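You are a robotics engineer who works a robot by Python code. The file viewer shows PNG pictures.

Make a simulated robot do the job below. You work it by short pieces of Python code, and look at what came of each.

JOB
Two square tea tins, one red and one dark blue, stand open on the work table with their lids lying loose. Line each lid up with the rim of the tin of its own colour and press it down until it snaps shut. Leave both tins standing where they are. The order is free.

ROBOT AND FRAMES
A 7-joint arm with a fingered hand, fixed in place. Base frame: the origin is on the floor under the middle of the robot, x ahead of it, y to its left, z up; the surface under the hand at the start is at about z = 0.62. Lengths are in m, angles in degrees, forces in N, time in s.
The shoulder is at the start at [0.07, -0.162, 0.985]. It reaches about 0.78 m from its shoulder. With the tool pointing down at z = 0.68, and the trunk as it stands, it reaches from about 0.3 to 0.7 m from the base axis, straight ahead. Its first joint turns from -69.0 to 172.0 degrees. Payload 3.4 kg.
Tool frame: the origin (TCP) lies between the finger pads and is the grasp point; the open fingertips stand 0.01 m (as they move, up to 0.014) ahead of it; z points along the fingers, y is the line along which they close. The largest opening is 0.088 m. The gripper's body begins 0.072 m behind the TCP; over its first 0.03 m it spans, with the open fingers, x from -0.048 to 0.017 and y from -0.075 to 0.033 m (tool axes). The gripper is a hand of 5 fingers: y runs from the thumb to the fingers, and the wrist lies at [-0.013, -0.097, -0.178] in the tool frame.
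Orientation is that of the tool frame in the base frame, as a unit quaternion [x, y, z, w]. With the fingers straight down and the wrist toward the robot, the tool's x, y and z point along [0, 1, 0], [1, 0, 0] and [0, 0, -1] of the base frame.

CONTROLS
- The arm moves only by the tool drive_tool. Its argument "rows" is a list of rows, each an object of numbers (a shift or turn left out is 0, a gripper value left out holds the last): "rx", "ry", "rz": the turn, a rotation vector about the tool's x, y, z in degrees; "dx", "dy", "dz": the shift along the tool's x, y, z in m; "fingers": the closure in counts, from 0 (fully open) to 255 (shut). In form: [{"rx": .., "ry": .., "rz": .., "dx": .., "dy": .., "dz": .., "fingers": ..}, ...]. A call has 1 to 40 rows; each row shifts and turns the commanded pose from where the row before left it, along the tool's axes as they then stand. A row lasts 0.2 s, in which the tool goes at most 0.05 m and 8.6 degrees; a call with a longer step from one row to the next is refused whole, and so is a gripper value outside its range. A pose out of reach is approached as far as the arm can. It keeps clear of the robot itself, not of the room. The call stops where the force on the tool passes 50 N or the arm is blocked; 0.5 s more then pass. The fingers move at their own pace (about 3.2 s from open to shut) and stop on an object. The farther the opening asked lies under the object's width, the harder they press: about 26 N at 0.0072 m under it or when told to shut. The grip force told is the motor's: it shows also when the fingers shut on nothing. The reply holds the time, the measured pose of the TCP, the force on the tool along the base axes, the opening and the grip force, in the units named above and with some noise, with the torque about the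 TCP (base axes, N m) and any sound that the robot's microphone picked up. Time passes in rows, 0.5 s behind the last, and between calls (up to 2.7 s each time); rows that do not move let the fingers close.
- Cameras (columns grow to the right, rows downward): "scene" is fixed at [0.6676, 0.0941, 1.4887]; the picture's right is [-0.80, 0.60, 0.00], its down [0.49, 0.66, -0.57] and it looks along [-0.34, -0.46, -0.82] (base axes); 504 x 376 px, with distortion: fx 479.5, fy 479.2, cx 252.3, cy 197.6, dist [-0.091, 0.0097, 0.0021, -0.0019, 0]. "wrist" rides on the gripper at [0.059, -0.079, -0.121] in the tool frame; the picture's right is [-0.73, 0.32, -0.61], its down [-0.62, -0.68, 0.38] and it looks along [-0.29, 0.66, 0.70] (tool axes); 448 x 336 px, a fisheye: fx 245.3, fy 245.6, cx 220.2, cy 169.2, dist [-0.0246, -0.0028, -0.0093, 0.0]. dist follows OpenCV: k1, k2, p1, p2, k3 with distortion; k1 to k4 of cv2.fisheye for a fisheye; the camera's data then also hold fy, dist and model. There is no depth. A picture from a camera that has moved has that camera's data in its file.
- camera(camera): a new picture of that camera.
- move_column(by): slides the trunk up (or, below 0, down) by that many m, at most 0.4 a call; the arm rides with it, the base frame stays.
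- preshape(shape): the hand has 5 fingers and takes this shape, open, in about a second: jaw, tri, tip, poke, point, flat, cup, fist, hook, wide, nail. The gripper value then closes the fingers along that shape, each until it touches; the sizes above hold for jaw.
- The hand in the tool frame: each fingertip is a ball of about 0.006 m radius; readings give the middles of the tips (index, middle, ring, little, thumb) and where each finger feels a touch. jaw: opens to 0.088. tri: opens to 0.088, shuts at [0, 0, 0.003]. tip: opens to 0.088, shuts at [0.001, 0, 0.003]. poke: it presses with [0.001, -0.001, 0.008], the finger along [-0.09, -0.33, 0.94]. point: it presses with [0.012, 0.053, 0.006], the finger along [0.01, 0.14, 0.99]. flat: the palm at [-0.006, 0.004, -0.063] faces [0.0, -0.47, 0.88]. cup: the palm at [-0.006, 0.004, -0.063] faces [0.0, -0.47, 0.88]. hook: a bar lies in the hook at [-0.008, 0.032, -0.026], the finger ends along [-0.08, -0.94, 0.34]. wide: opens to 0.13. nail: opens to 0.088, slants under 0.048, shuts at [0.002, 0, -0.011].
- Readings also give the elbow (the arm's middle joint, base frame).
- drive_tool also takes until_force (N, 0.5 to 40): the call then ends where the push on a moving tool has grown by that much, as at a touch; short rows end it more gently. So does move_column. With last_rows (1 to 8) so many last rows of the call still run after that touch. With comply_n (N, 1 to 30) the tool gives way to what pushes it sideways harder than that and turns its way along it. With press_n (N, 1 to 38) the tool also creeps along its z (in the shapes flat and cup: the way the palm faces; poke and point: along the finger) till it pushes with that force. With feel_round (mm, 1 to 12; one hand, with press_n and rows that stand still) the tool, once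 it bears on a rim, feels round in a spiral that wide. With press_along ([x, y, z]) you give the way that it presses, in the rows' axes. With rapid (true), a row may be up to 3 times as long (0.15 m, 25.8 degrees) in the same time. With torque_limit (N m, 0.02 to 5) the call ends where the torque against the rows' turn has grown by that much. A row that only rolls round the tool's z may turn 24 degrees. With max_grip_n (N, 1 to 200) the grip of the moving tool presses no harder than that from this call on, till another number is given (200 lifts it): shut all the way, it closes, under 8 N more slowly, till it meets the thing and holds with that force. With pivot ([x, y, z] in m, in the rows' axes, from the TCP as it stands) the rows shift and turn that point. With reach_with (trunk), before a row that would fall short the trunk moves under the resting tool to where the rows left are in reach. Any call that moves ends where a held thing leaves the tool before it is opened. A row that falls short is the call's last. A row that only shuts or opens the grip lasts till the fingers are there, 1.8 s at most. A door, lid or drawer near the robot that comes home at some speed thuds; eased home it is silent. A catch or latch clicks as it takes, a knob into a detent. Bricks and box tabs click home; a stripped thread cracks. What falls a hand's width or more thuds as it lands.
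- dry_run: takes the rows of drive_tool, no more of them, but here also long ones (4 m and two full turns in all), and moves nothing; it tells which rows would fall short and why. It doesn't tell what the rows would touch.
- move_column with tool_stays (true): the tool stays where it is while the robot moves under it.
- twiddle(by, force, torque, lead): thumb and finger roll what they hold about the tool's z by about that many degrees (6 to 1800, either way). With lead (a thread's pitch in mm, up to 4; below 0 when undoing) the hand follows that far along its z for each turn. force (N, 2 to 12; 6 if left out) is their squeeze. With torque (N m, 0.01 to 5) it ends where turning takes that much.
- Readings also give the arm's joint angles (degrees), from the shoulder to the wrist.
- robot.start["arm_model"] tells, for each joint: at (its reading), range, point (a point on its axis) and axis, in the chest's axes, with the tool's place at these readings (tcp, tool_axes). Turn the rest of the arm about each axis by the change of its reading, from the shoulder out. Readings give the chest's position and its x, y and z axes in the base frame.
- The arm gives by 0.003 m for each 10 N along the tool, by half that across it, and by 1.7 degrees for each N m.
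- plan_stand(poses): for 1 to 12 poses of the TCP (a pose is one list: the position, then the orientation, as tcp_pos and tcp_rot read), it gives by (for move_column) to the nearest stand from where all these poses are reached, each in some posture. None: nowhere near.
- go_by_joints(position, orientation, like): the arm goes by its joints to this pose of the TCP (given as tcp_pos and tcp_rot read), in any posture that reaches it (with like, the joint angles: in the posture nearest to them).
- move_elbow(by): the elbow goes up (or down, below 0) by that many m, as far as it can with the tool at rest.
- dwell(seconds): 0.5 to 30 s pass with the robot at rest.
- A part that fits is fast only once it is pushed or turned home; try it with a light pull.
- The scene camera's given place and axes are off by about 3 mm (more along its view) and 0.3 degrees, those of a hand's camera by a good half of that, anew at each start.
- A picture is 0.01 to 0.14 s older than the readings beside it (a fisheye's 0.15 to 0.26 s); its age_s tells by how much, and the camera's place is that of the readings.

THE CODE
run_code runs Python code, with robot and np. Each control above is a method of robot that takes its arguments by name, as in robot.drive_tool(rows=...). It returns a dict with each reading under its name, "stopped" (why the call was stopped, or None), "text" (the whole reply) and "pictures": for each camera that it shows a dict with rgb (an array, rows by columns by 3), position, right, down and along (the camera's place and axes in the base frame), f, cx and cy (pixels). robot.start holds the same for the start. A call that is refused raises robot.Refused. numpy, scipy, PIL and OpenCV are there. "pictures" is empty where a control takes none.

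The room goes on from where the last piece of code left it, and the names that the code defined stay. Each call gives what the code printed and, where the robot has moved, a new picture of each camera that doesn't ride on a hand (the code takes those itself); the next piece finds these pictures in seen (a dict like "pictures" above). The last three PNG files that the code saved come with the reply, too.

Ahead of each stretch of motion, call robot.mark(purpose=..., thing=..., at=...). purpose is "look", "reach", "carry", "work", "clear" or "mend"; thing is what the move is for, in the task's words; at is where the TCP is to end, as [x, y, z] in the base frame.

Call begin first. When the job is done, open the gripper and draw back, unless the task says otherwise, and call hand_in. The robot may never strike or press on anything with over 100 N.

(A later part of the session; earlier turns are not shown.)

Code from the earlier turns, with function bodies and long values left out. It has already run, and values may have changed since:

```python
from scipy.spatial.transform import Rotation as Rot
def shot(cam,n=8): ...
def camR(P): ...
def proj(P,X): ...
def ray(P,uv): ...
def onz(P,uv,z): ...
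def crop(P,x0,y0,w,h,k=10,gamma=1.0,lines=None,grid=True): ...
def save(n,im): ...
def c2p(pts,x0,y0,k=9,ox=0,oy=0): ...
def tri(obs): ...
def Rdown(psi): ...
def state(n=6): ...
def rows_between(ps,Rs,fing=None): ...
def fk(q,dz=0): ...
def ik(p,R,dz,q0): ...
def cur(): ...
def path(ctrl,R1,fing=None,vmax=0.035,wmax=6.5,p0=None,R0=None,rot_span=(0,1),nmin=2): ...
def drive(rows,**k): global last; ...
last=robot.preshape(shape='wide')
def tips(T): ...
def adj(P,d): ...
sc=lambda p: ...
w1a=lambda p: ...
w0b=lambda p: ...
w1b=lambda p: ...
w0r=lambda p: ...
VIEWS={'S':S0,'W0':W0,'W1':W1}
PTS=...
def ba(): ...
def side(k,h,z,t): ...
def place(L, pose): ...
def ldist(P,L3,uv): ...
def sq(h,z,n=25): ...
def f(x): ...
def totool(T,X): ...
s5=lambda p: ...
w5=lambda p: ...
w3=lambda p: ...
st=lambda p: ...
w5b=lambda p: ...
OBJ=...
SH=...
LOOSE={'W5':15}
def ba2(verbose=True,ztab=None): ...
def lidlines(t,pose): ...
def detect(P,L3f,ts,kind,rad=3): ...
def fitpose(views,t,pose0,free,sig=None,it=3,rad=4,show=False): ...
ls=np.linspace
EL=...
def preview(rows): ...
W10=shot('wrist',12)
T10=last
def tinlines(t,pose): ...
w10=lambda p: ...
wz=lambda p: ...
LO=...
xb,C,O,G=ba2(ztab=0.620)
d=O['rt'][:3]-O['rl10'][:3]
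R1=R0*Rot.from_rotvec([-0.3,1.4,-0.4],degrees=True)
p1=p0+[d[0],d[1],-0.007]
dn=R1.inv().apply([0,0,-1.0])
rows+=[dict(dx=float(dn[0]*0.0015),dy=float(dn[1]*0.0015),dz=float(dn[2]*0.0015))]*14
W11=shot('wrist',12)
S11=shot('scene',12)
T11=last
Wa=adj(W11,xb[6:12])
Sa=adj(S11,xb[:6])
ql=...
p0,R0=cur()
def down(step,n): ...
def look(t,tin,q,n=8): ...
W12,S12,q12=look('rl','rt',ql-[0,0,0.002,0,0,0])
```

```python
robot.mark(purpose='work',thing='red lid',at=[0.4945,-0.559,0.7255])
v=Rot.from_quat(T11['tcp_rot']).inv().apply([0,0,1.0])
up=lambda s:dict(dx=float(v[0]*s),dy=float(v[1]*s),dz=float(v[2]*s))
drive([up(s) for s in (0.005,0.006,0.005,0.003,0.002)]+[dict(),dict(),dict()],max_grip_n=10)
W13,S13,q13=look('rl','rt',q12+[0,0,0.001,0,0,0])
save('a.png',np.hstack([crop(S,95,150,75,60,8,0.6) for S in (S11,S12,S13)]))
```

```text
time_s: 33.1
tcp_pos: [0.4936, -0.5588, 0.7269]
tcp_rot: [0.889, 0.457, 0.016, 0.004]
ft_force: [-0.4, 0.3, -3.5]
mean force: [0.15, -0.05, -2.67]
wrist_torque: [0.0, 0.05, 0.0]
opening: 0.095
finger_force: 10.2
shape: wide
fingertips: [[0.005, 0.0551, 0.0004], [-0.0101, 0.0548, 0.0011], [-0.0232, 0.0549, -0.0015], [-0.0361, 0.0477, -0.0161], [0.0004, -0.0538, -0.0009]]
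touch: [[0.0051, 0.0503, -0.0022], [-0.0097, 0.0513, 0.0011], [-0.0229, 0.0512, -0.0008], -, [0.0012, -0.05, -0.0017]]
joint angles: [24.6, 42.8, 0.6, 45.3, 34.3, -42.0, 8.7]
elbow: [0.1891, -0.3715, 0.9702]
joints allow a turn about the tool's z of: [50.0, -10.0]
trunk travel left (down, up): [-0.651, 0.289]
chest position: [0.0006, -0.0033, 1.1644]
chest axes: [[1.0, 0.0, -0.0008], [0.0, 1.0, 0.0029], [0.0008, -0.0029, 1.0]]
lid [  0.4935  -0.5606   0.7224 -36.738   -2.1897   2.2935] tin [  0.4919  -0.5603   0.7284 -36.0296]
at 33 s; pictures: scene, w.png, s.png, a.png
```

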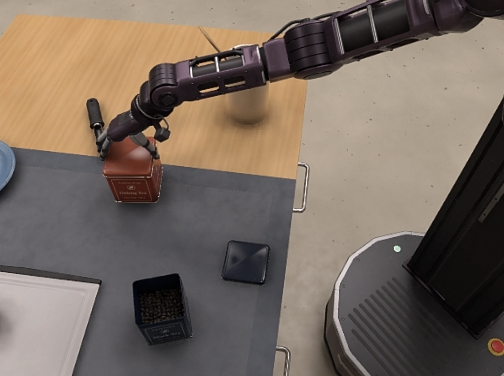

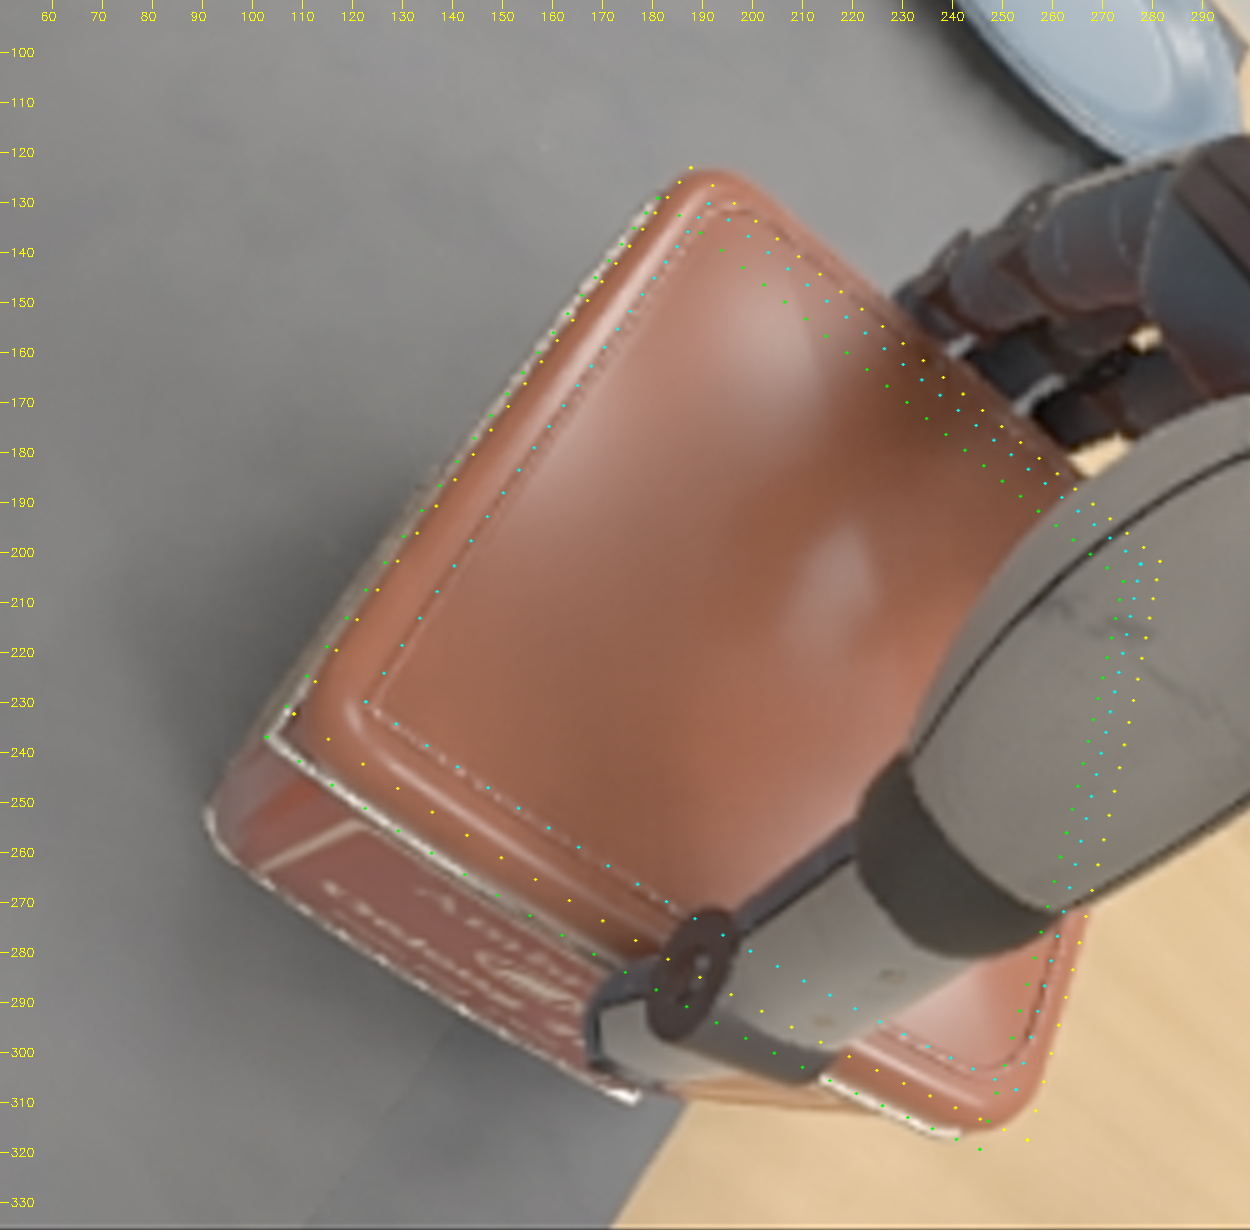

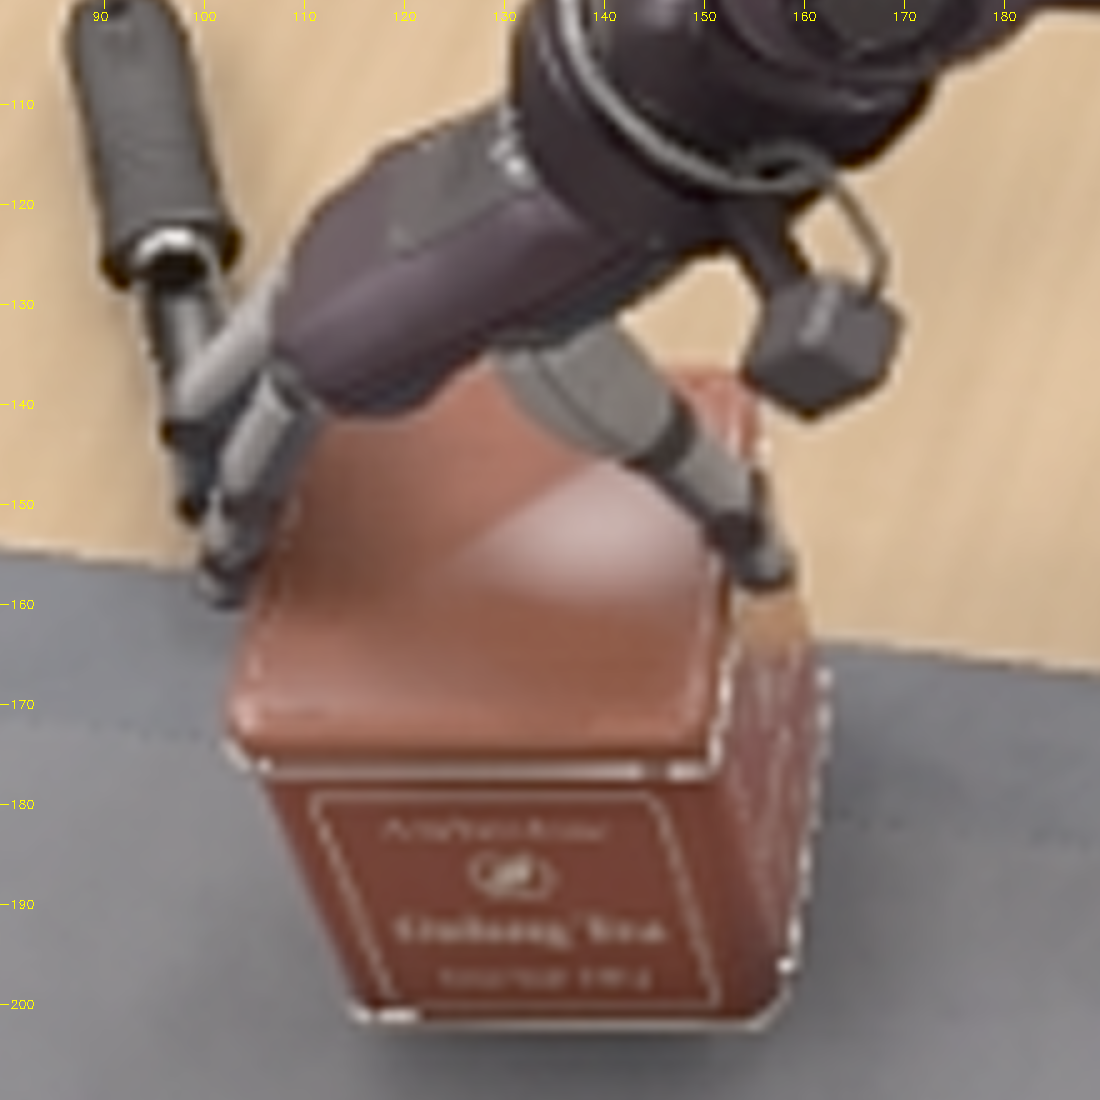

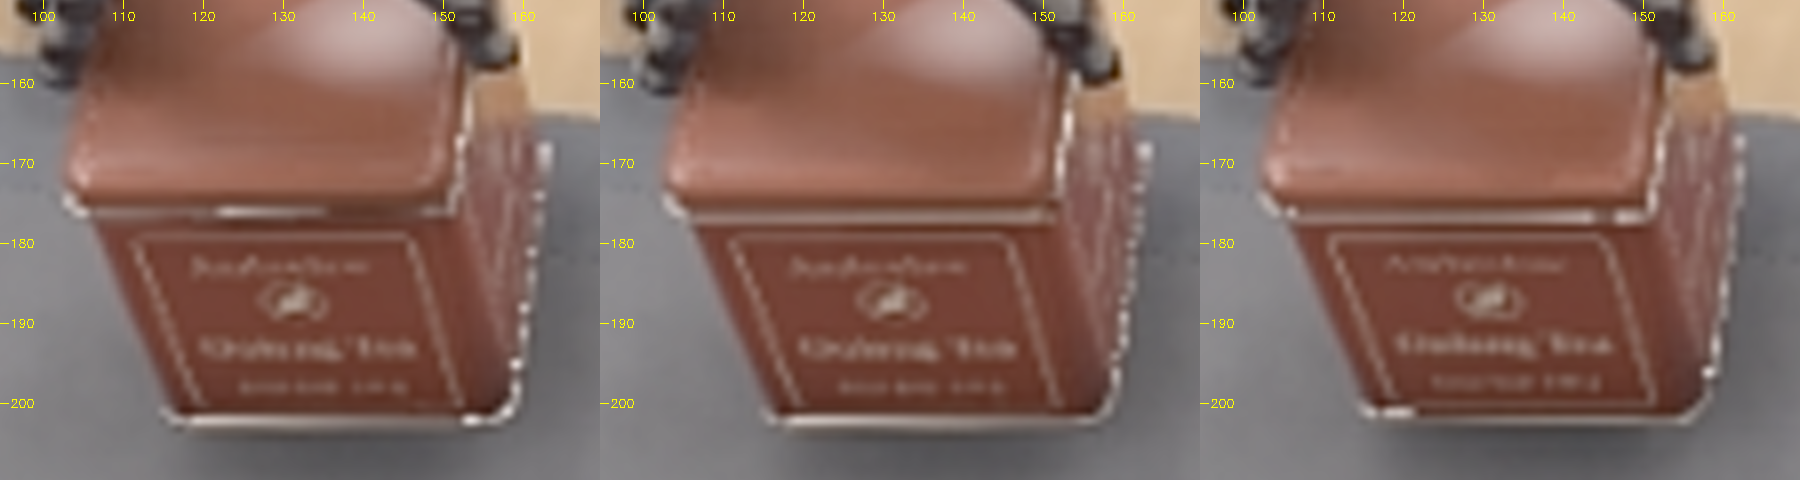

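```python
sb=lambda p:c2p(p,205,222,9,720,720); wb_=lambda p:c2p(p,17,145,9,810); sbt=lambda p:c2p(p,122,268,9,0,720); wbt=lambda p:c2p(p,85,60,9)
OBJ['bl']=('bl',[0.416,-0.263,0.624,-45]); OBJ['bt']=('bt',[0.605,-0.256,0.7265,-25.3])
SH.update({('bl','bead'):[0.0435,0],('bl','sil'):[0.0427,0.009],('bt','rim'):[0.041,0],('bt','foot'):[0.0415,-0.101]})
LO+=[('bl','S','bead','a-',sb([(1300,995),(1290,1075),(1283,1140),(1273,1215)])),('bl','S','bead','b+',sb([(935,1252),(1100,1275),(1240,1292)])),('bl','S','bead','a+',sb([(869,1218)])),
('bl','S','sil','b-',sb([(1000,886),(1130,902),(1250,918)])),('bl','S','sil','a+',sb([(917,950),(897,1050),(877,1160)])),
('bl','W0','sil','b+',wb_([(1060,178),(1200,170),(1330,165)])),('bl','W0','sil','a+',wb_([(1408,270),(1425,400),(1442,530)])),('bl','W0','bead','b-',wb_([(1065,652),(1140,645)])),('bl','W0','sil','a-',wb_([(982,280),(990,420),(1002,560)])),
('bt','S','rim','b-',sbt([(170,828),(300,802),(440,775)])),('bt','S','rim','a+',sbt([(101,900),(110,1040),(122,1180)])),('bt','S','rim','b+',sbt([(230,1226),(360,1204),(490,1183)])),('bt','S','rim','a-',sbt([(527,860),(542,990),(557,1110)])),
('bt','W0','rim','b+',wbt([(280,118),(380,102),(490,87)])),('bt','W0','rim','a+',wbt([(580,143),(635,235),(690,325)])),('bt','W0','rim','b-',wbt([(430,458),(545,428),(650,398)])),('bt','W0','rim','a-',wbt([(228,178),(252,232),(300,320),(350,415)])),
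('bt','W0','foot','a-',wbt([(98,473),(122,525),(146,575),(168,628),(192,678)])),('bt','W0','foot','b-',wbt([(338,705),(402,678),(495,650)])),('bt','S','foot','b+',sbt([(300,1410),(450,1380),(618,1340)]))]
for k in ('brim0','brim1','brim2','brim3'): PTS.pop(k)
xb,C,O,G=ba2(ztab=0.620)
G['bl','gr']=np.array([G['bl','bead'][0]-0.0058,G['bl','sil'][1]+0.001])
```

```text
61.36030606841352
[[ 0.64 -0.79  1.07  0.3  -0.03 -0.03]
 [-0.64  0.04  1.24  0.13 -0.16  0.11]
 [ 0.07  0.1  -0.07  0.01 -0.    0.01]
 [ 0.17  0.57 -0.34  0.04 -0.02  0.02]
 [ 0.39 -0.57  0.62 -0.03 -0.04  0.01]
 [-0.45 -0.02 -0.26  0.    0.02 -0.01]
 [-5.93  9.44 -1.25 -0.11 -0.2  -0.73]
 [-0.42 -0.2   0.29 -0.    0.01 -0.02]]
matc [ 0.2018 -0.3661  0.6208]
mati [ 0.2704 -0.3649  0.6244]
bead [ 0.2316 -0.3778  0.623 ]
board [ 0.674  -0.3932  0.6318]
rl1 [  0.2315  -0.447    0.624  -44.9736]
rl4 [  0.2329  -0.4477   0.6252 -45.601    0.4293   0.7551]
rl5 [  0.278   -0.4746   0.6299 -47.8977]
rt [  0.4919  -0.5605   0.7283 -36.0376]
rl10 [  0.4916  -0.5628   0.7418 -36.4368  -1.3415   0.6245]
bl [  0.4153  -0.2643   0.6227 -44.8722]
bt [  0.6051  -0.2561   0.726  -24.7984]
('rl', 'bead') [0.0491 0.    ]
('rl', 'gr') [0.0433 0.0104]
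('rl', 'sil') [0.0483 0.0092]
('rt', 'rim') [0.0468 0.    ]
('rt', 'foot') [ 0.0474 -0.1031]
('bl', 'bead') [0.0434 0.    ]
('bl', 'sil') [0.0432 0.0092]
('bt', 'rim') [0.041 0.   ]
('bt', 'foot') [ 0.0427 -0.0984]
rl1 W3 gr a- [ 0.4 -0.  -0.4 -0.3  1.1]
rl1 W3 gr a+ [ 1.1  0.9 -0.4]
rl1 W3 sil a+ [-0.3 -0.1 -1.3]
rl4 W4 gr b+ [ 0.4 -0.5 -0.4  0.6  1.2]
rl4 W4 gr a- [ 0.2 -0.2 -1.1  0.8]
rl5 W5 bead a- [ 0.7 -0.4 -0.6 -1.1]
rl5 W5 bead b+ [1.2 0.4 0.4]
at 33 s; pictures: none, as the robot has not moved
```

```python
robot.mark(purpose='clear',thing='red lid',at=[0.494,-0.559,0.76])
drive([up(-0.002),up(-0.002),dict(fingers=28)]+[up(s) for s in (0.005,0.011,0.013,0.009)],max_grip_n=6)
Rg=Rdown(-44.9)*Rot.from_euler('x',-1,degrees=True)
g=np.array([0.4153,-0.2643,0])-Rdown(-44.9).apply([-0.003,0,0])
robot.mark(purpose='reach',thing='dark blue lid',at=[g[0],g[1],0.628])
rows=path([[0.48,-0.50,0.79],g+[0,0,0.76],g+[0,0,0.646]],Rg,fing=44,vmax=0.042)+[dict()]
dr=robot.dry_run(rows=rows)['text']; print(dr); print(preview(rows).T)
assert 'every row' in dr
drive(rows)
W14=shot('wrist',8); T14=last; S14=shot('scene',8)
save('w.png',crop(adj(W14,xb[6:12]),85,110,200,220,6,0.6,lidlines('bl',O['bl'])))
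save('s.png',crop(S14,85,115,100,100,10,0.6))
```

```text
time_s: 35.5
tcp_pos: [0.4945, -0.5582, 0.7632]
tcp_rot: [0.889, 0.457, 0.016, 0.004]
ft_force: [-0.9, -0.1, -1.0]
wrist_torque: [0.03, 0.0, 0.01]
opening: 0.1185
finger_force: 0.0
shape: wide
fingertips: [[0.0051, 0.0633, -0.0067], [-0.0099, 0.0636, -0.0051], [-0.0229, 0.0635, -0.0077], [-0.0351, 0.0593, -0.0254], [-0.0003, -0.0641, -0.0072]]
joint angles: [21.6, 45.6, 2.2, 55.1, 33.6, -49.2, 13.2]
elbow: [0.1784, -0.384, 0.9769]
joints allow a turn about the tool's z of: [70.0, -30.0]
trunk travel left (down, up): [-0.651, 0.289]
chest position: [0.0004, -0.0024, 1.1651]
chest axes: [[1.0, 0.0, -0.0003], [0.0, 1.0, 0.0025], [0.0003, -0.0025, 1.0]]
every row is in reach
fingertips at the last pose, as now bent (base frame): [[0.466, -0.305, 0.653], [0.456, -0.316, 0.651], [0.447, -0.325, 0.654], [0.434, -0.331, 0.671], [0.373, -0.219, 0.651]]
[[ 0.4931  0.4891  0.4827  0.4744  0.465   0.4549  0.4447  0.4352  0.4271  0.4213  0.4183  0.4175  0.4174  0.4174]
 [-0.5527 -0.5367 -0.5118 -0.4801 -0.4437 -0.405  -0.3661 -0.3298 -0.2989 -0.2768 -0.2655 -0.2624 -0.2622 -0.2622]
 [ 0.7654  0.7693  0.772   0.772   0.7686  0.7616  0.7505  0.735   0.7151  0.6917  0.6687  0.6521  0.646   0.646 ]]
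time_s: 39.4
tcp_pos: [0.4179, -0.2637, 0.6454]
tcp_rot: [0.922, 0.387, 0.005, 0.007]
ft_force: [-0.4, -0.3, -0.1]
wrist_torque: [0.0, -0.02, -0.01]
opening: 0.1075
finger_force: 0.1
shape: wide
fingertips: [[0.0049, 0.0593, -0.004], [-0.0088, 0.06, -0.0016], [-0.0235, 0.06, -0.0044], [-0.0362, 0.0569, -0.0231], [-0.0001, -0.0604, -0.0037]]
joint angles: [-3.4, 15.1, -9.1, 92.5, -18.7, -65.8, 62.2]
elbow: [0.0792, -0.2378, 0.8629]
joints allow a turn about the tool's z of: [50.0, -80.0]
trunk travel left (down, up): [-0.651, 0.289]
chest position: [-0.0009, -0.0016, 1.165]
chest axes: [[1.0, 0.0, -0.0001], [0.0, 1.0, 0.0015], [0.0001, -0.0015, 1.0]]
at 39 s; pictures: scene, w.png, s.png
```

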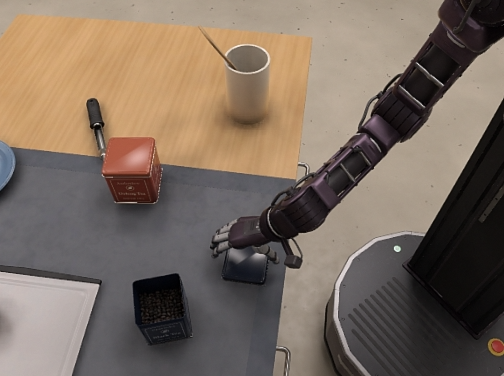

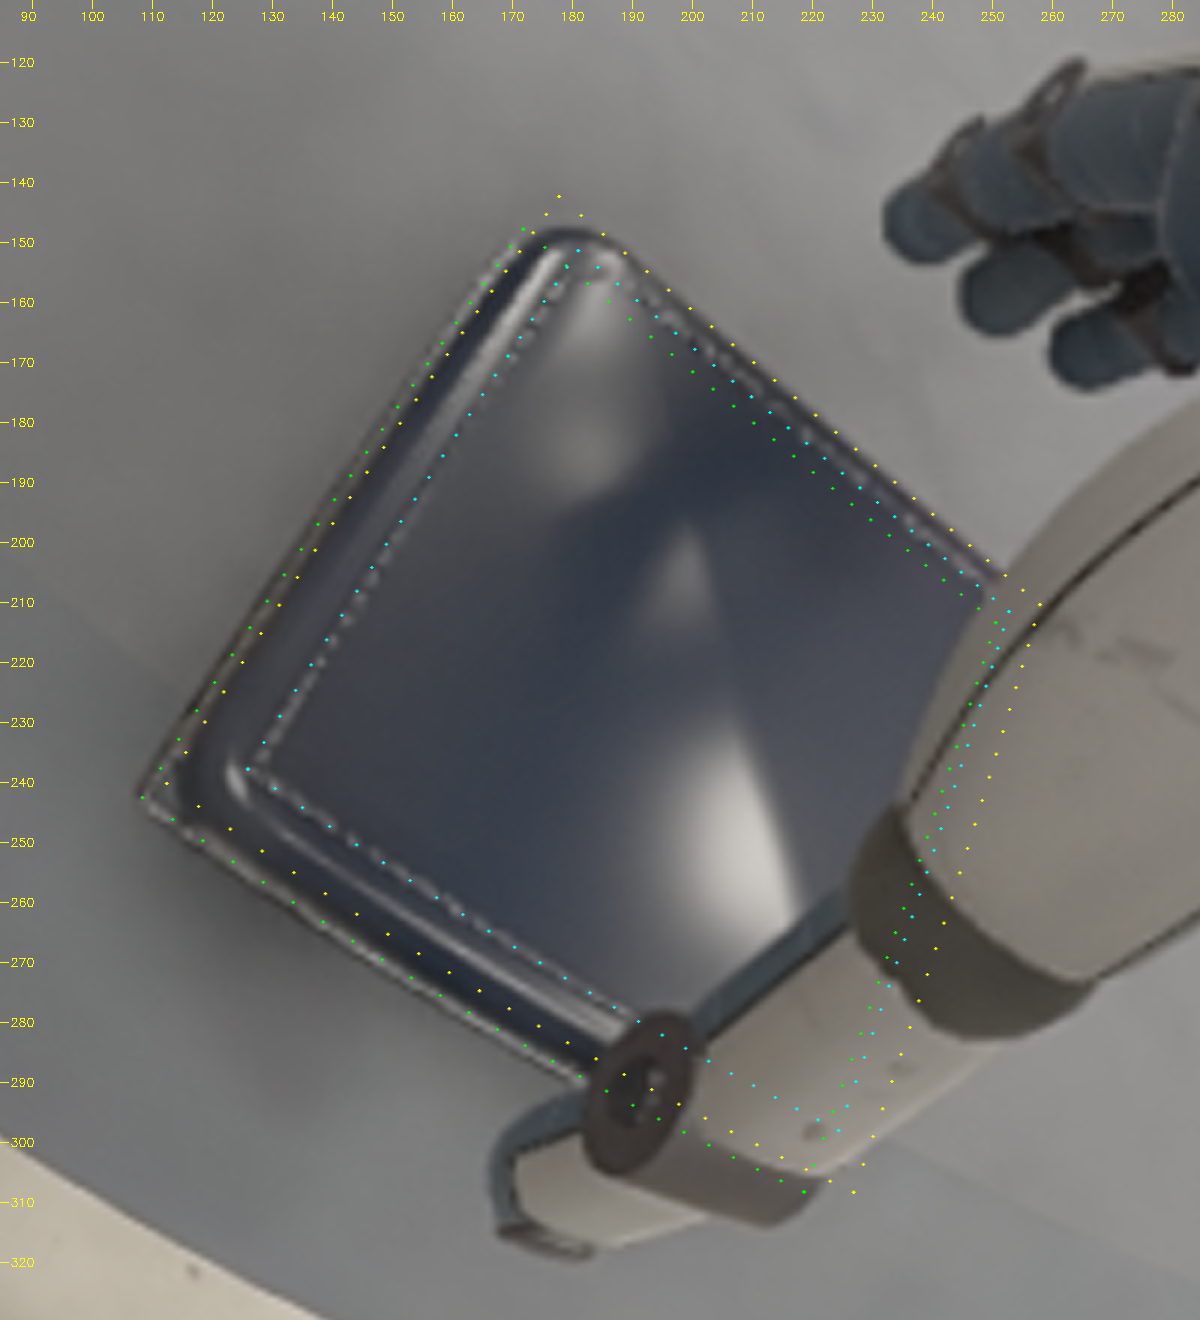

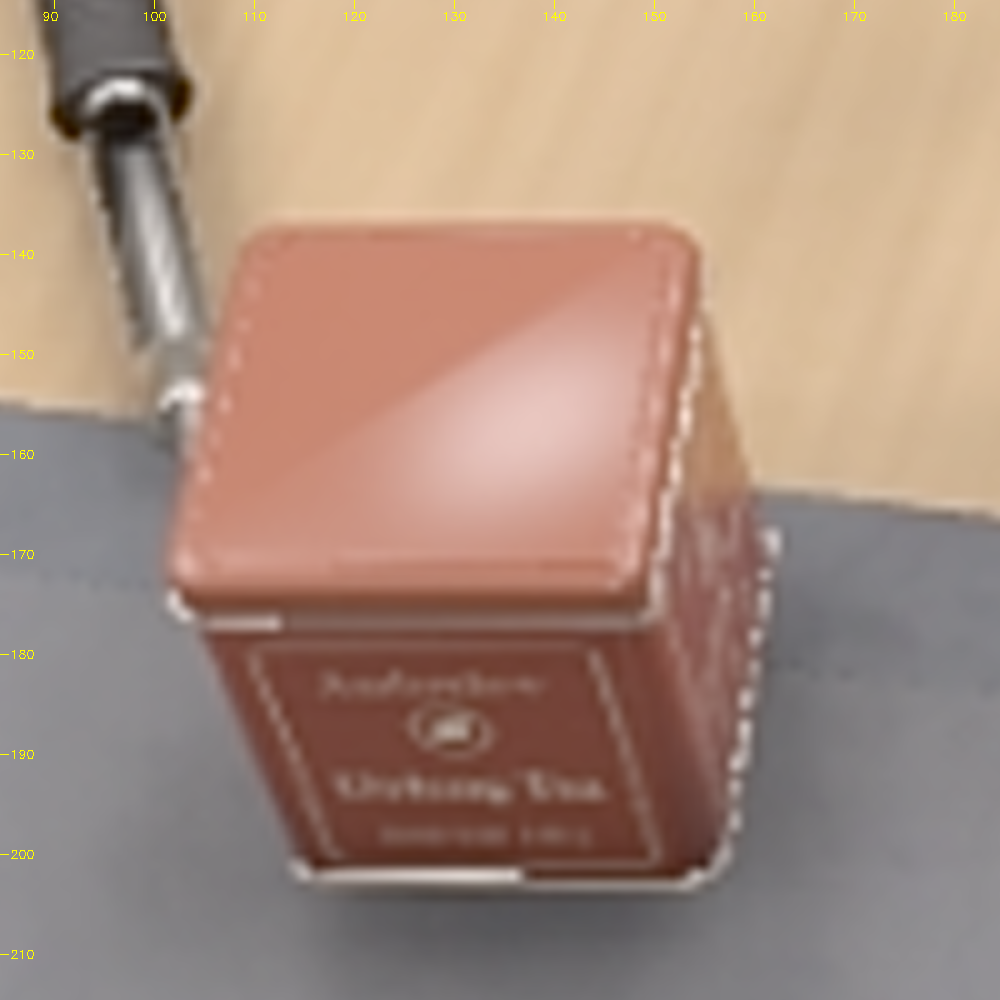

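```python
robot.mark(purpose='reach',thing='dark blue lid',at=[0.4175,-0.263,0.628])
p0,R0=cur()
rows=path([[0.4175,-0.2631,0.6272]],R0*Rot.from_rotvec([0,-0.2,0.4],degrees=True),fing=52,vmax=0.009)
rows+=[dict(fingers=107),dict()]
drive(rows,max_grip_n=6)
W15=shot('wrist',8); T15=last
Wa=adj(W15,xb[6:12])
save('w.png',crop(Wa,100,110,190,220,7,0.6,lidlines('bl',O['bl'])))
save('a.png',crop(Wa,0,0,448,336,3,0.6,tinlines('bt',O['bt'])))
```

```text
time_s: 41.9
tcp_pos: [0.4181, -0.2653, 0.6276]
tcp_rot: [0.924, 0.383, 0.003, 0.009]
ft_force: [0.3, 0.1, 0.4]
mean force: [-0.46, 0.16, 0.62]
wrist_torque: [-0.05, -0.03, 0.02]
opening: 0.0939
finger_force: 5.7
shape: wide
fingertips: [[0.0051, 0.0496, 0.0007], [-0.0084, 0.0512, 0.0016], [-0.0235, 0.049, -0.0002], [-0.0369, 0.0473, -0.0167], [0.0006, -0.05, 0.0007]]
touch: [[0.0052, 0.045, 0.0], [-0.0089, 0.0452, 0.0022], [-0.0229, 0.0447, 0.0014], -, [0.0005, -0.0445, -0.0002]]
joint angles: [-2.6, 14.2, -9.3, 87.8, -20.4, -62.8, 63.8]
elbow: [0.0855, -0.2345, 0.8648]
joints allow a turn about the tool's z of: [50.0, -70.0]
trunk travel left (down, up): [-0.651, 0.289]
chest position: [-0.0011, -0.0015, 1.165]
chest axes: [[1.0, 0.0, 0.0001], [0.0, 1.0, 0.0014], [-0.0001, -0.0014, 1.0]]
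at 42 s; pictures: scene, w.png, a.png
```

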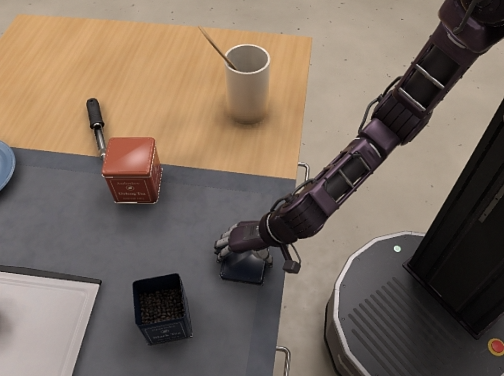

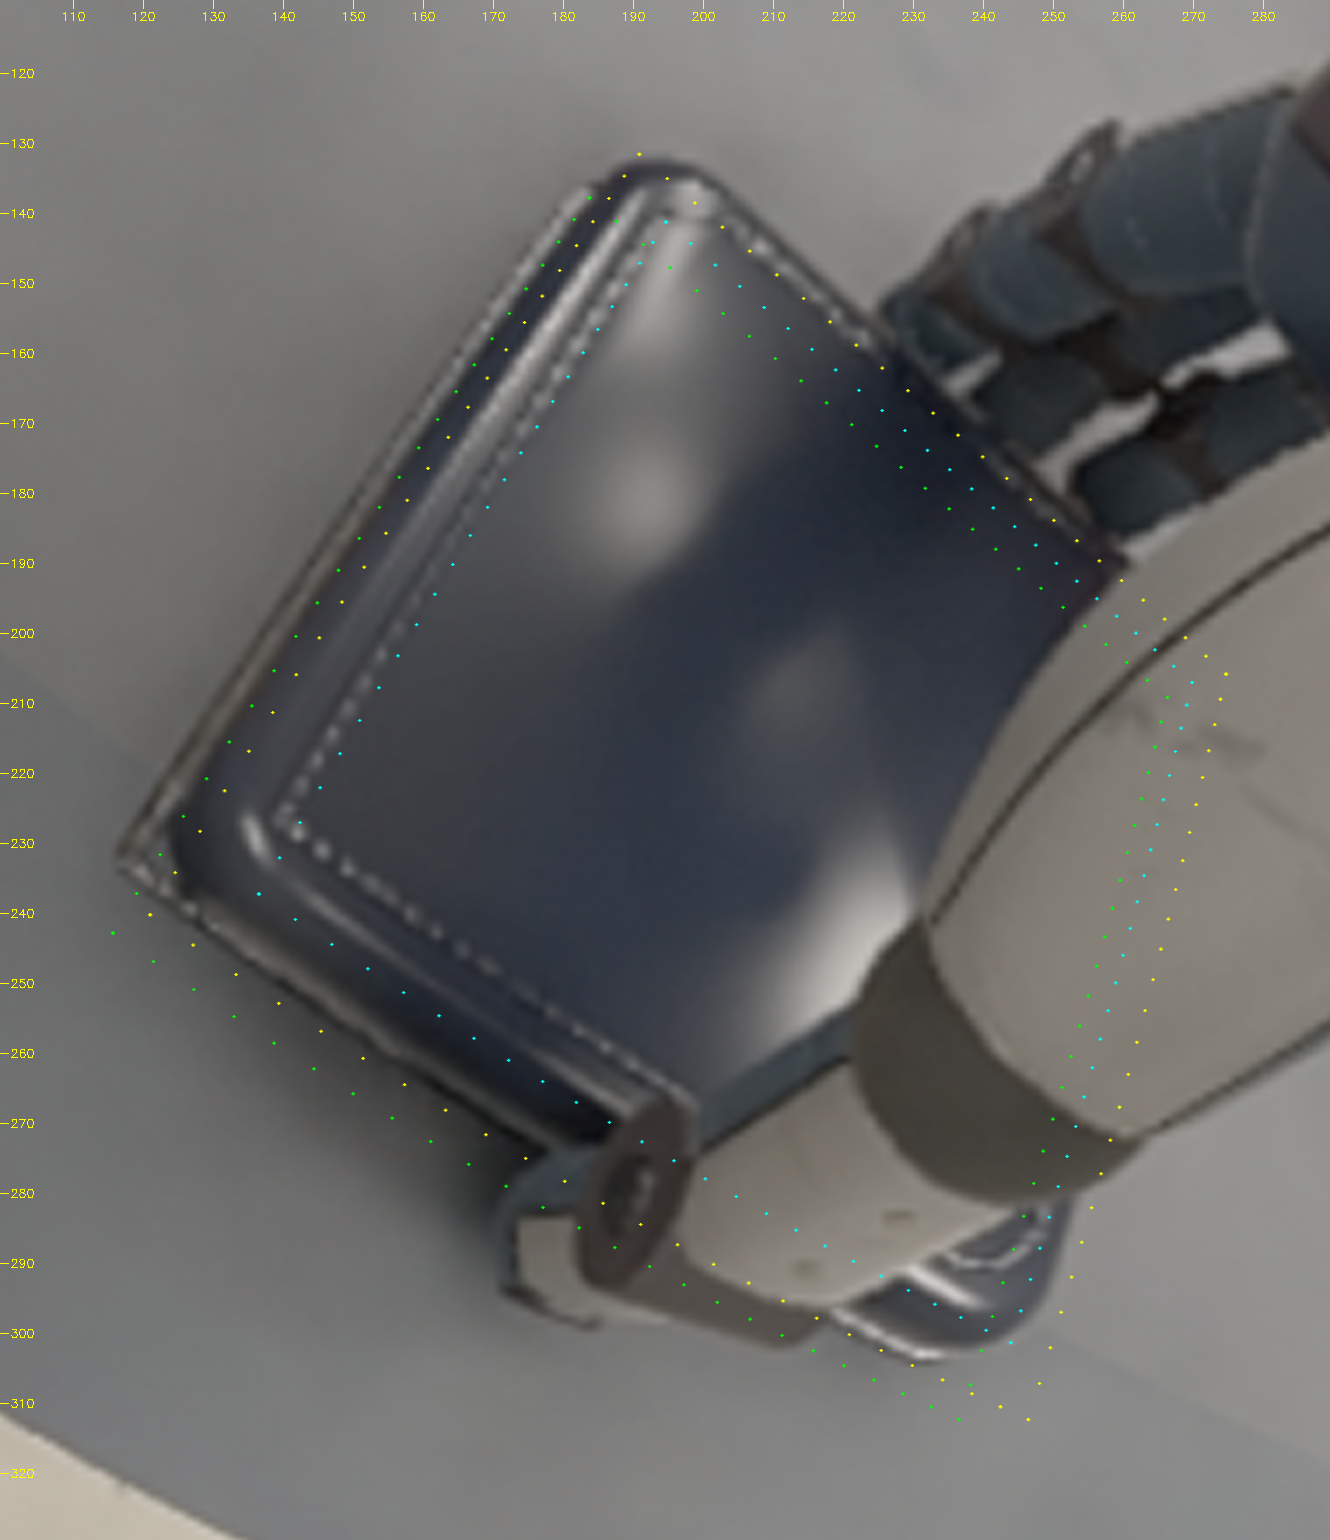

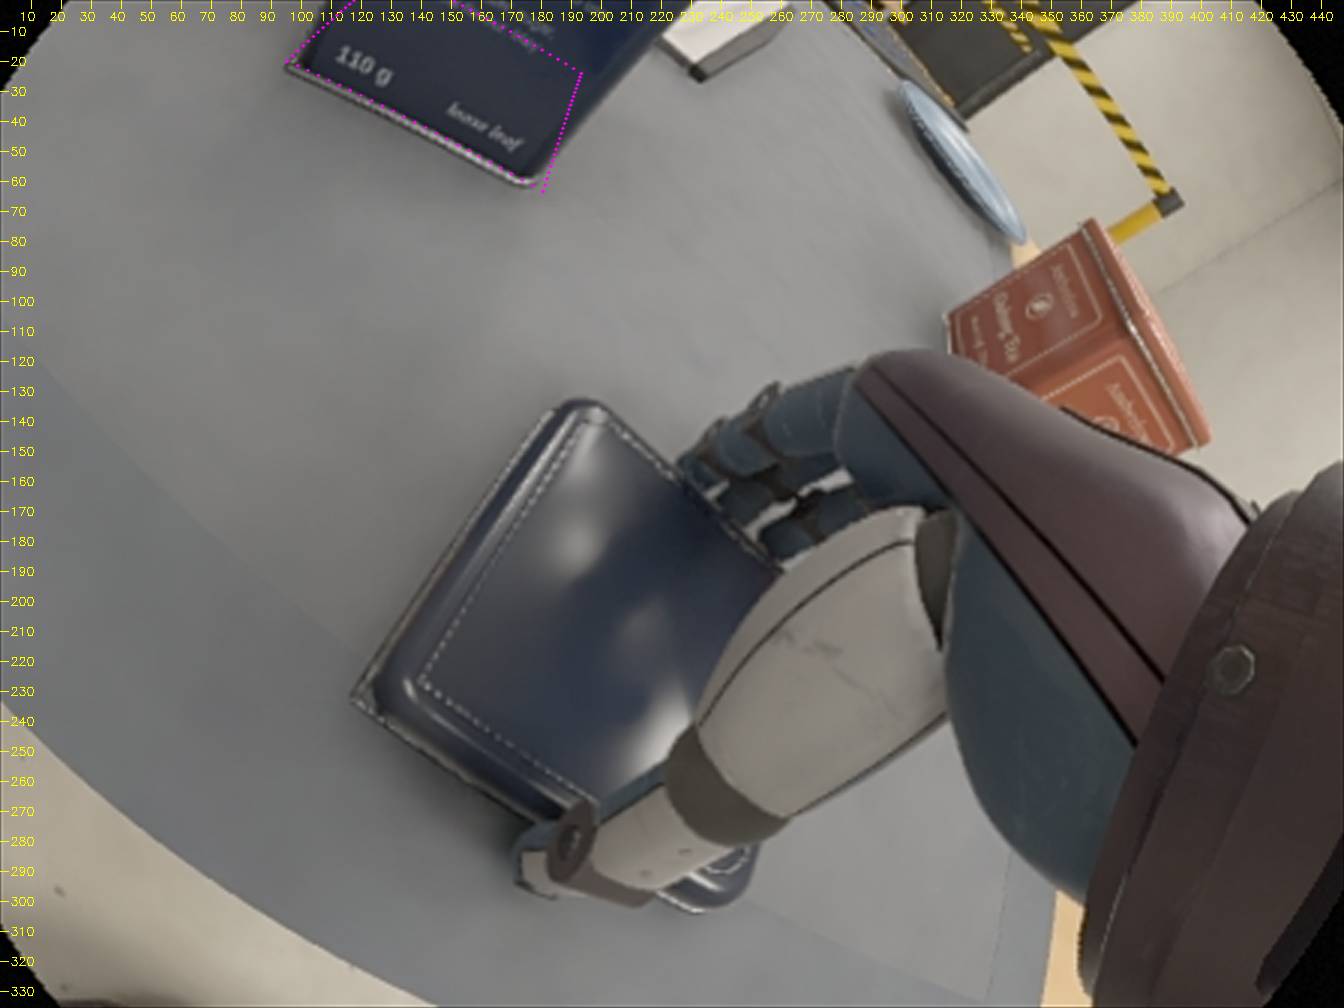

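```python
EB=[('bead','a-',np.r_[ls(0.3,0.9,7),ls(-0.7,-0.5,3)],'ridge'),('bead','b+',ls(-0.9,0.7,12),'ridge'),('sil','a+',np.r_[ls(0.3,0.72,6),-0.3],'step'),('sil','b-',ls(-0.8,-0.6,4),'step'),('gr','a-',ls(0.05,0.85,8),'ridge'),('gr','b+',ls(-0.85,0.7,10),'ridge')]
q14=fitpose([(adj(W14,xb[6:12]),[('bead','a-',ls(0.1,0.9,7),'ridge'),EB[1],('sil','a+',ls(-0.7,0.7,10),'step'),EB[4],EB[5]])],'bl',O['bl'],[0,1,2,3],rad=2,show=True); print(q14)
q15=fitpose([(Wa,EB)],'bl',[0.4188,-0.2662,0.6227,-45.5],[0,1,2,3],rad=2.5,show=True); print(q15,totool(T15,q15[:3]),totool(T15,W15['position']))
save('w.png',crop(Wa,100,110,190,220,5,0.6,lidlines('bl',q15)))
p0,R0=cur(); inh=totool(T15,q15[:3])
Rt=Rot.from_euler('z',O['bt'][3]-q15[3],degrees=True)*R0
tgt=O['bt'][:3]+[0,0,0.014]-Rt.apply(inh)
rows=path([p0+[0,0,0.10],[0.44,-0.264,0.81],tgt+[-0.015,0,0.04],tgt],Rt,vmax=0.032)+[dict()]
pv=preview(rows); d=np.linalg.norm(pv[:,:2]-tgt[:2],axis=1); print(np.c_[d,pv[:,2]].T)
print(robot.dry_run(rows=rows+[dict(dz=0.04)])['text'])
```

```text
bead a- [-0.5 -0.4 -0.4 -0.3  0.1 -0.  -0.4]
bead b+ [-0.1 -0.2 -0.1 -0.1 -0.  -0.2 -0.2 -0.4 -0.5 -0.7 -0.7 -0.7]
sil a+ [-0.1 -0.1 -0.2 -0.1 -0.1 -0.1 -0.1 -0.   0.   0.3]
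gr a- [0.2 0.2 0.1 0.2 0.3 0.2 0.2 0.3]
gr b+ [0.2 0.2 0.3 0.1 0.3 0.6 0.8 0.4 0.2 0.2]
[  0.4149  -0.2645   0.6231 -44.9809   0.       0.    ]
bead a- [ 0.3 -0.1 -0.2 -0.  -0.3 -0.3 -0.6 -0.7 -0.7]
bead b+ [-0.3 -0.1 -0.1 -0.1 -0.1 -0.1 -0.4 -0.4 -0.4 -0.5 -0.5 -0.4]
sil a+ [-0.3 -0.1 -0.  -0.   0.1  0.1 -0.4]
sil b- [-0.1 -0.  -0.   0.2]
gr a- [0.2 0.2 0.1 0.3 0.4 0.3 0.4 0.3]
gr b+ [0.5 0.5 0.3 0.3 0.3 0.3 0.3 0.3 0.2 0.2]
[  0.4197  -0.2674   0.6218 -45.5956   0.       0.    ] [-0.0003  0.0025  0.0059] [ 0.0597 -0.0773 -0.1202]
[[0.185  0.1848 0.1837 0.1805 0.173  0.1585 0.1355 0.1066 0.0766 0.0491 0.0263 0.0102 0.0019 0.     0.    ]
 [0.6319 0.6441 0.6627 0.6863 0.713  0.7395 0.761  0.7736 0.7774 0.7747 0.7677 0.7585 0.7497 0.7458 0.7458]]
every row is in reach
fingertips at the last pose, as now bent (base frame): [[0.651, -0.27, 0.705], [0.646, -0.283, 0.704], [0.638, -0.295, 0.706], [0.63, -0.307, 0.722], [0.559, -0.234, 0.703]]
at 42 s; pictures: scene, w.png
```

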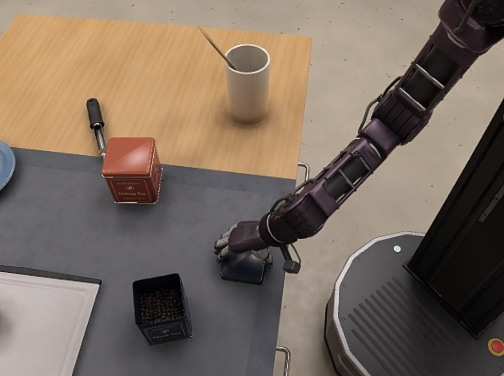

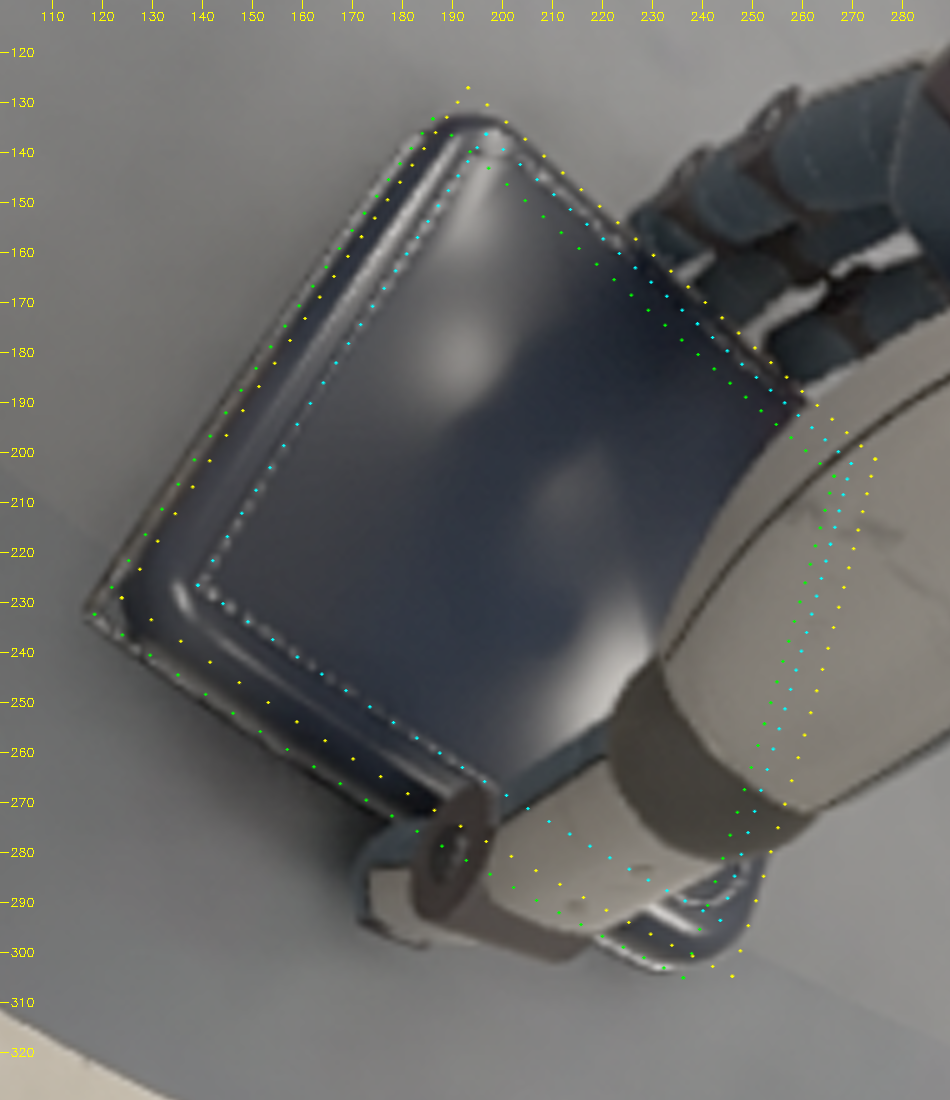

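```python
robot.mark(purpose='carry',thing='dark blue lid',at=list(tgt))
rows=path([p0+[0,0,0.10],[0.44,-0.264,0.81],tgt+[-0.015,0,0.04],tgt],Rt,vmax=0.029)+[dict()]
drive(rows)
W16=shot('wrist',12); S16=shot('scene',12); T16=last
Wa=adj(W16,xb[6:12]); Sa=adj(S16,xb[:6])
p,R=cur()
q16=fitpose([(Wa,EB)],'bl',np.r_[W16['position']+R.apply(totool(T15,q15[:3])-totool(T15,W15['position'])),O['bt'][3]],[0,1,2,3,4,5],rad=3,it=4,show=True); print(q16,O['bt'],totool(T16,W16['position']))
save('w.png',crop(Wa,70,110,210,220,7,0.55,tinlines('bt',O['bt']))); save('s.png',crop(Sa,105,240,110,110,10,0.55,tinlines('bt',O['bt'])))
save('a.png',np.hstack([crop(Wa,70,110,210,220,4,0.55,lidlines('bl',q16)),crop(Sa,105,240,110,110,8,0.55,lidlines('bl',q16))]))
```

```text
time_s: 46.4
tcp_pos: [0.6028, -0.2565, 0.7434]
tcp_rot: [0.84, 0.542, 0.001, 0.008]
ft_force: [-0.2, 0.3, -1.2]
wrist_torque: [0.02, 0.01, 0.0]
opening: 0.0811
finger_force: 5.5
shape: wide
fingertips: [[0.0048, 0.0481, 0.0022], [-0.0091, 0.0473, 0.0032], [-0.0231, 0.0468, -0.0012], [-0.0358, 0.0411, -0.0128], [0.0012, -0.0497, 0.0017]]
touch: [[0.0043, 0.0445, 0.0021], [-0.009, 0.0441, 0.0053], [-0.0227, 0.0434, 0.0017], -, [0.001, -0.045, 0.001]]
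joint angles: [29.5, 11.9, -6.2, 68.6, -4.3, -63.4, 28.7]
elbow: [0.2456, -0.2197, 0.9153]
joints allow a turn about the tool's z of: [60.0, -80.0]
trunk travel left (down, up): [-0.651, 0.289]
chest position: [0.0018, -0.0012, 1.1641]
chest axes: [[1.0, 0.0, -0.0009], [0.0, 1.0, 0.0015], [0.0009, -0.0015, 1.0]]
bead a- [ 0.2  0.1  0.2  0.2  0.3  1.1 -0.5 -0.1  0.1  1.1]
bead b+ [ 0.3 -0.6 -0.3 -0.3 -0.2 -0.2 -0.1 -0.1 -0.1  0.2  0.4]
sil a+ [ 0.1  1.4 -0.8 -1.6]
sil b- [ 0.3  0.2 -0.  -0.1]
gr a- [ 0.1 -0.6 -0.2 -0.8 -0.6 -0.3  0.1  0. ]
gr b+ [ 0.1  0.1  0.1  0.2  0.2 -0.1  0.1 -0.2 -0.1  0.2]
[  0.6058  -0.2587   0.7364 -25.74    -3.2981  -2.1007] [  0.6051  -0.2561   0.726  -24.7984] [ 0.0593 -0.078  -0.1205]
at 46 s; pictures: scene, w.png, s.png, a.png
```

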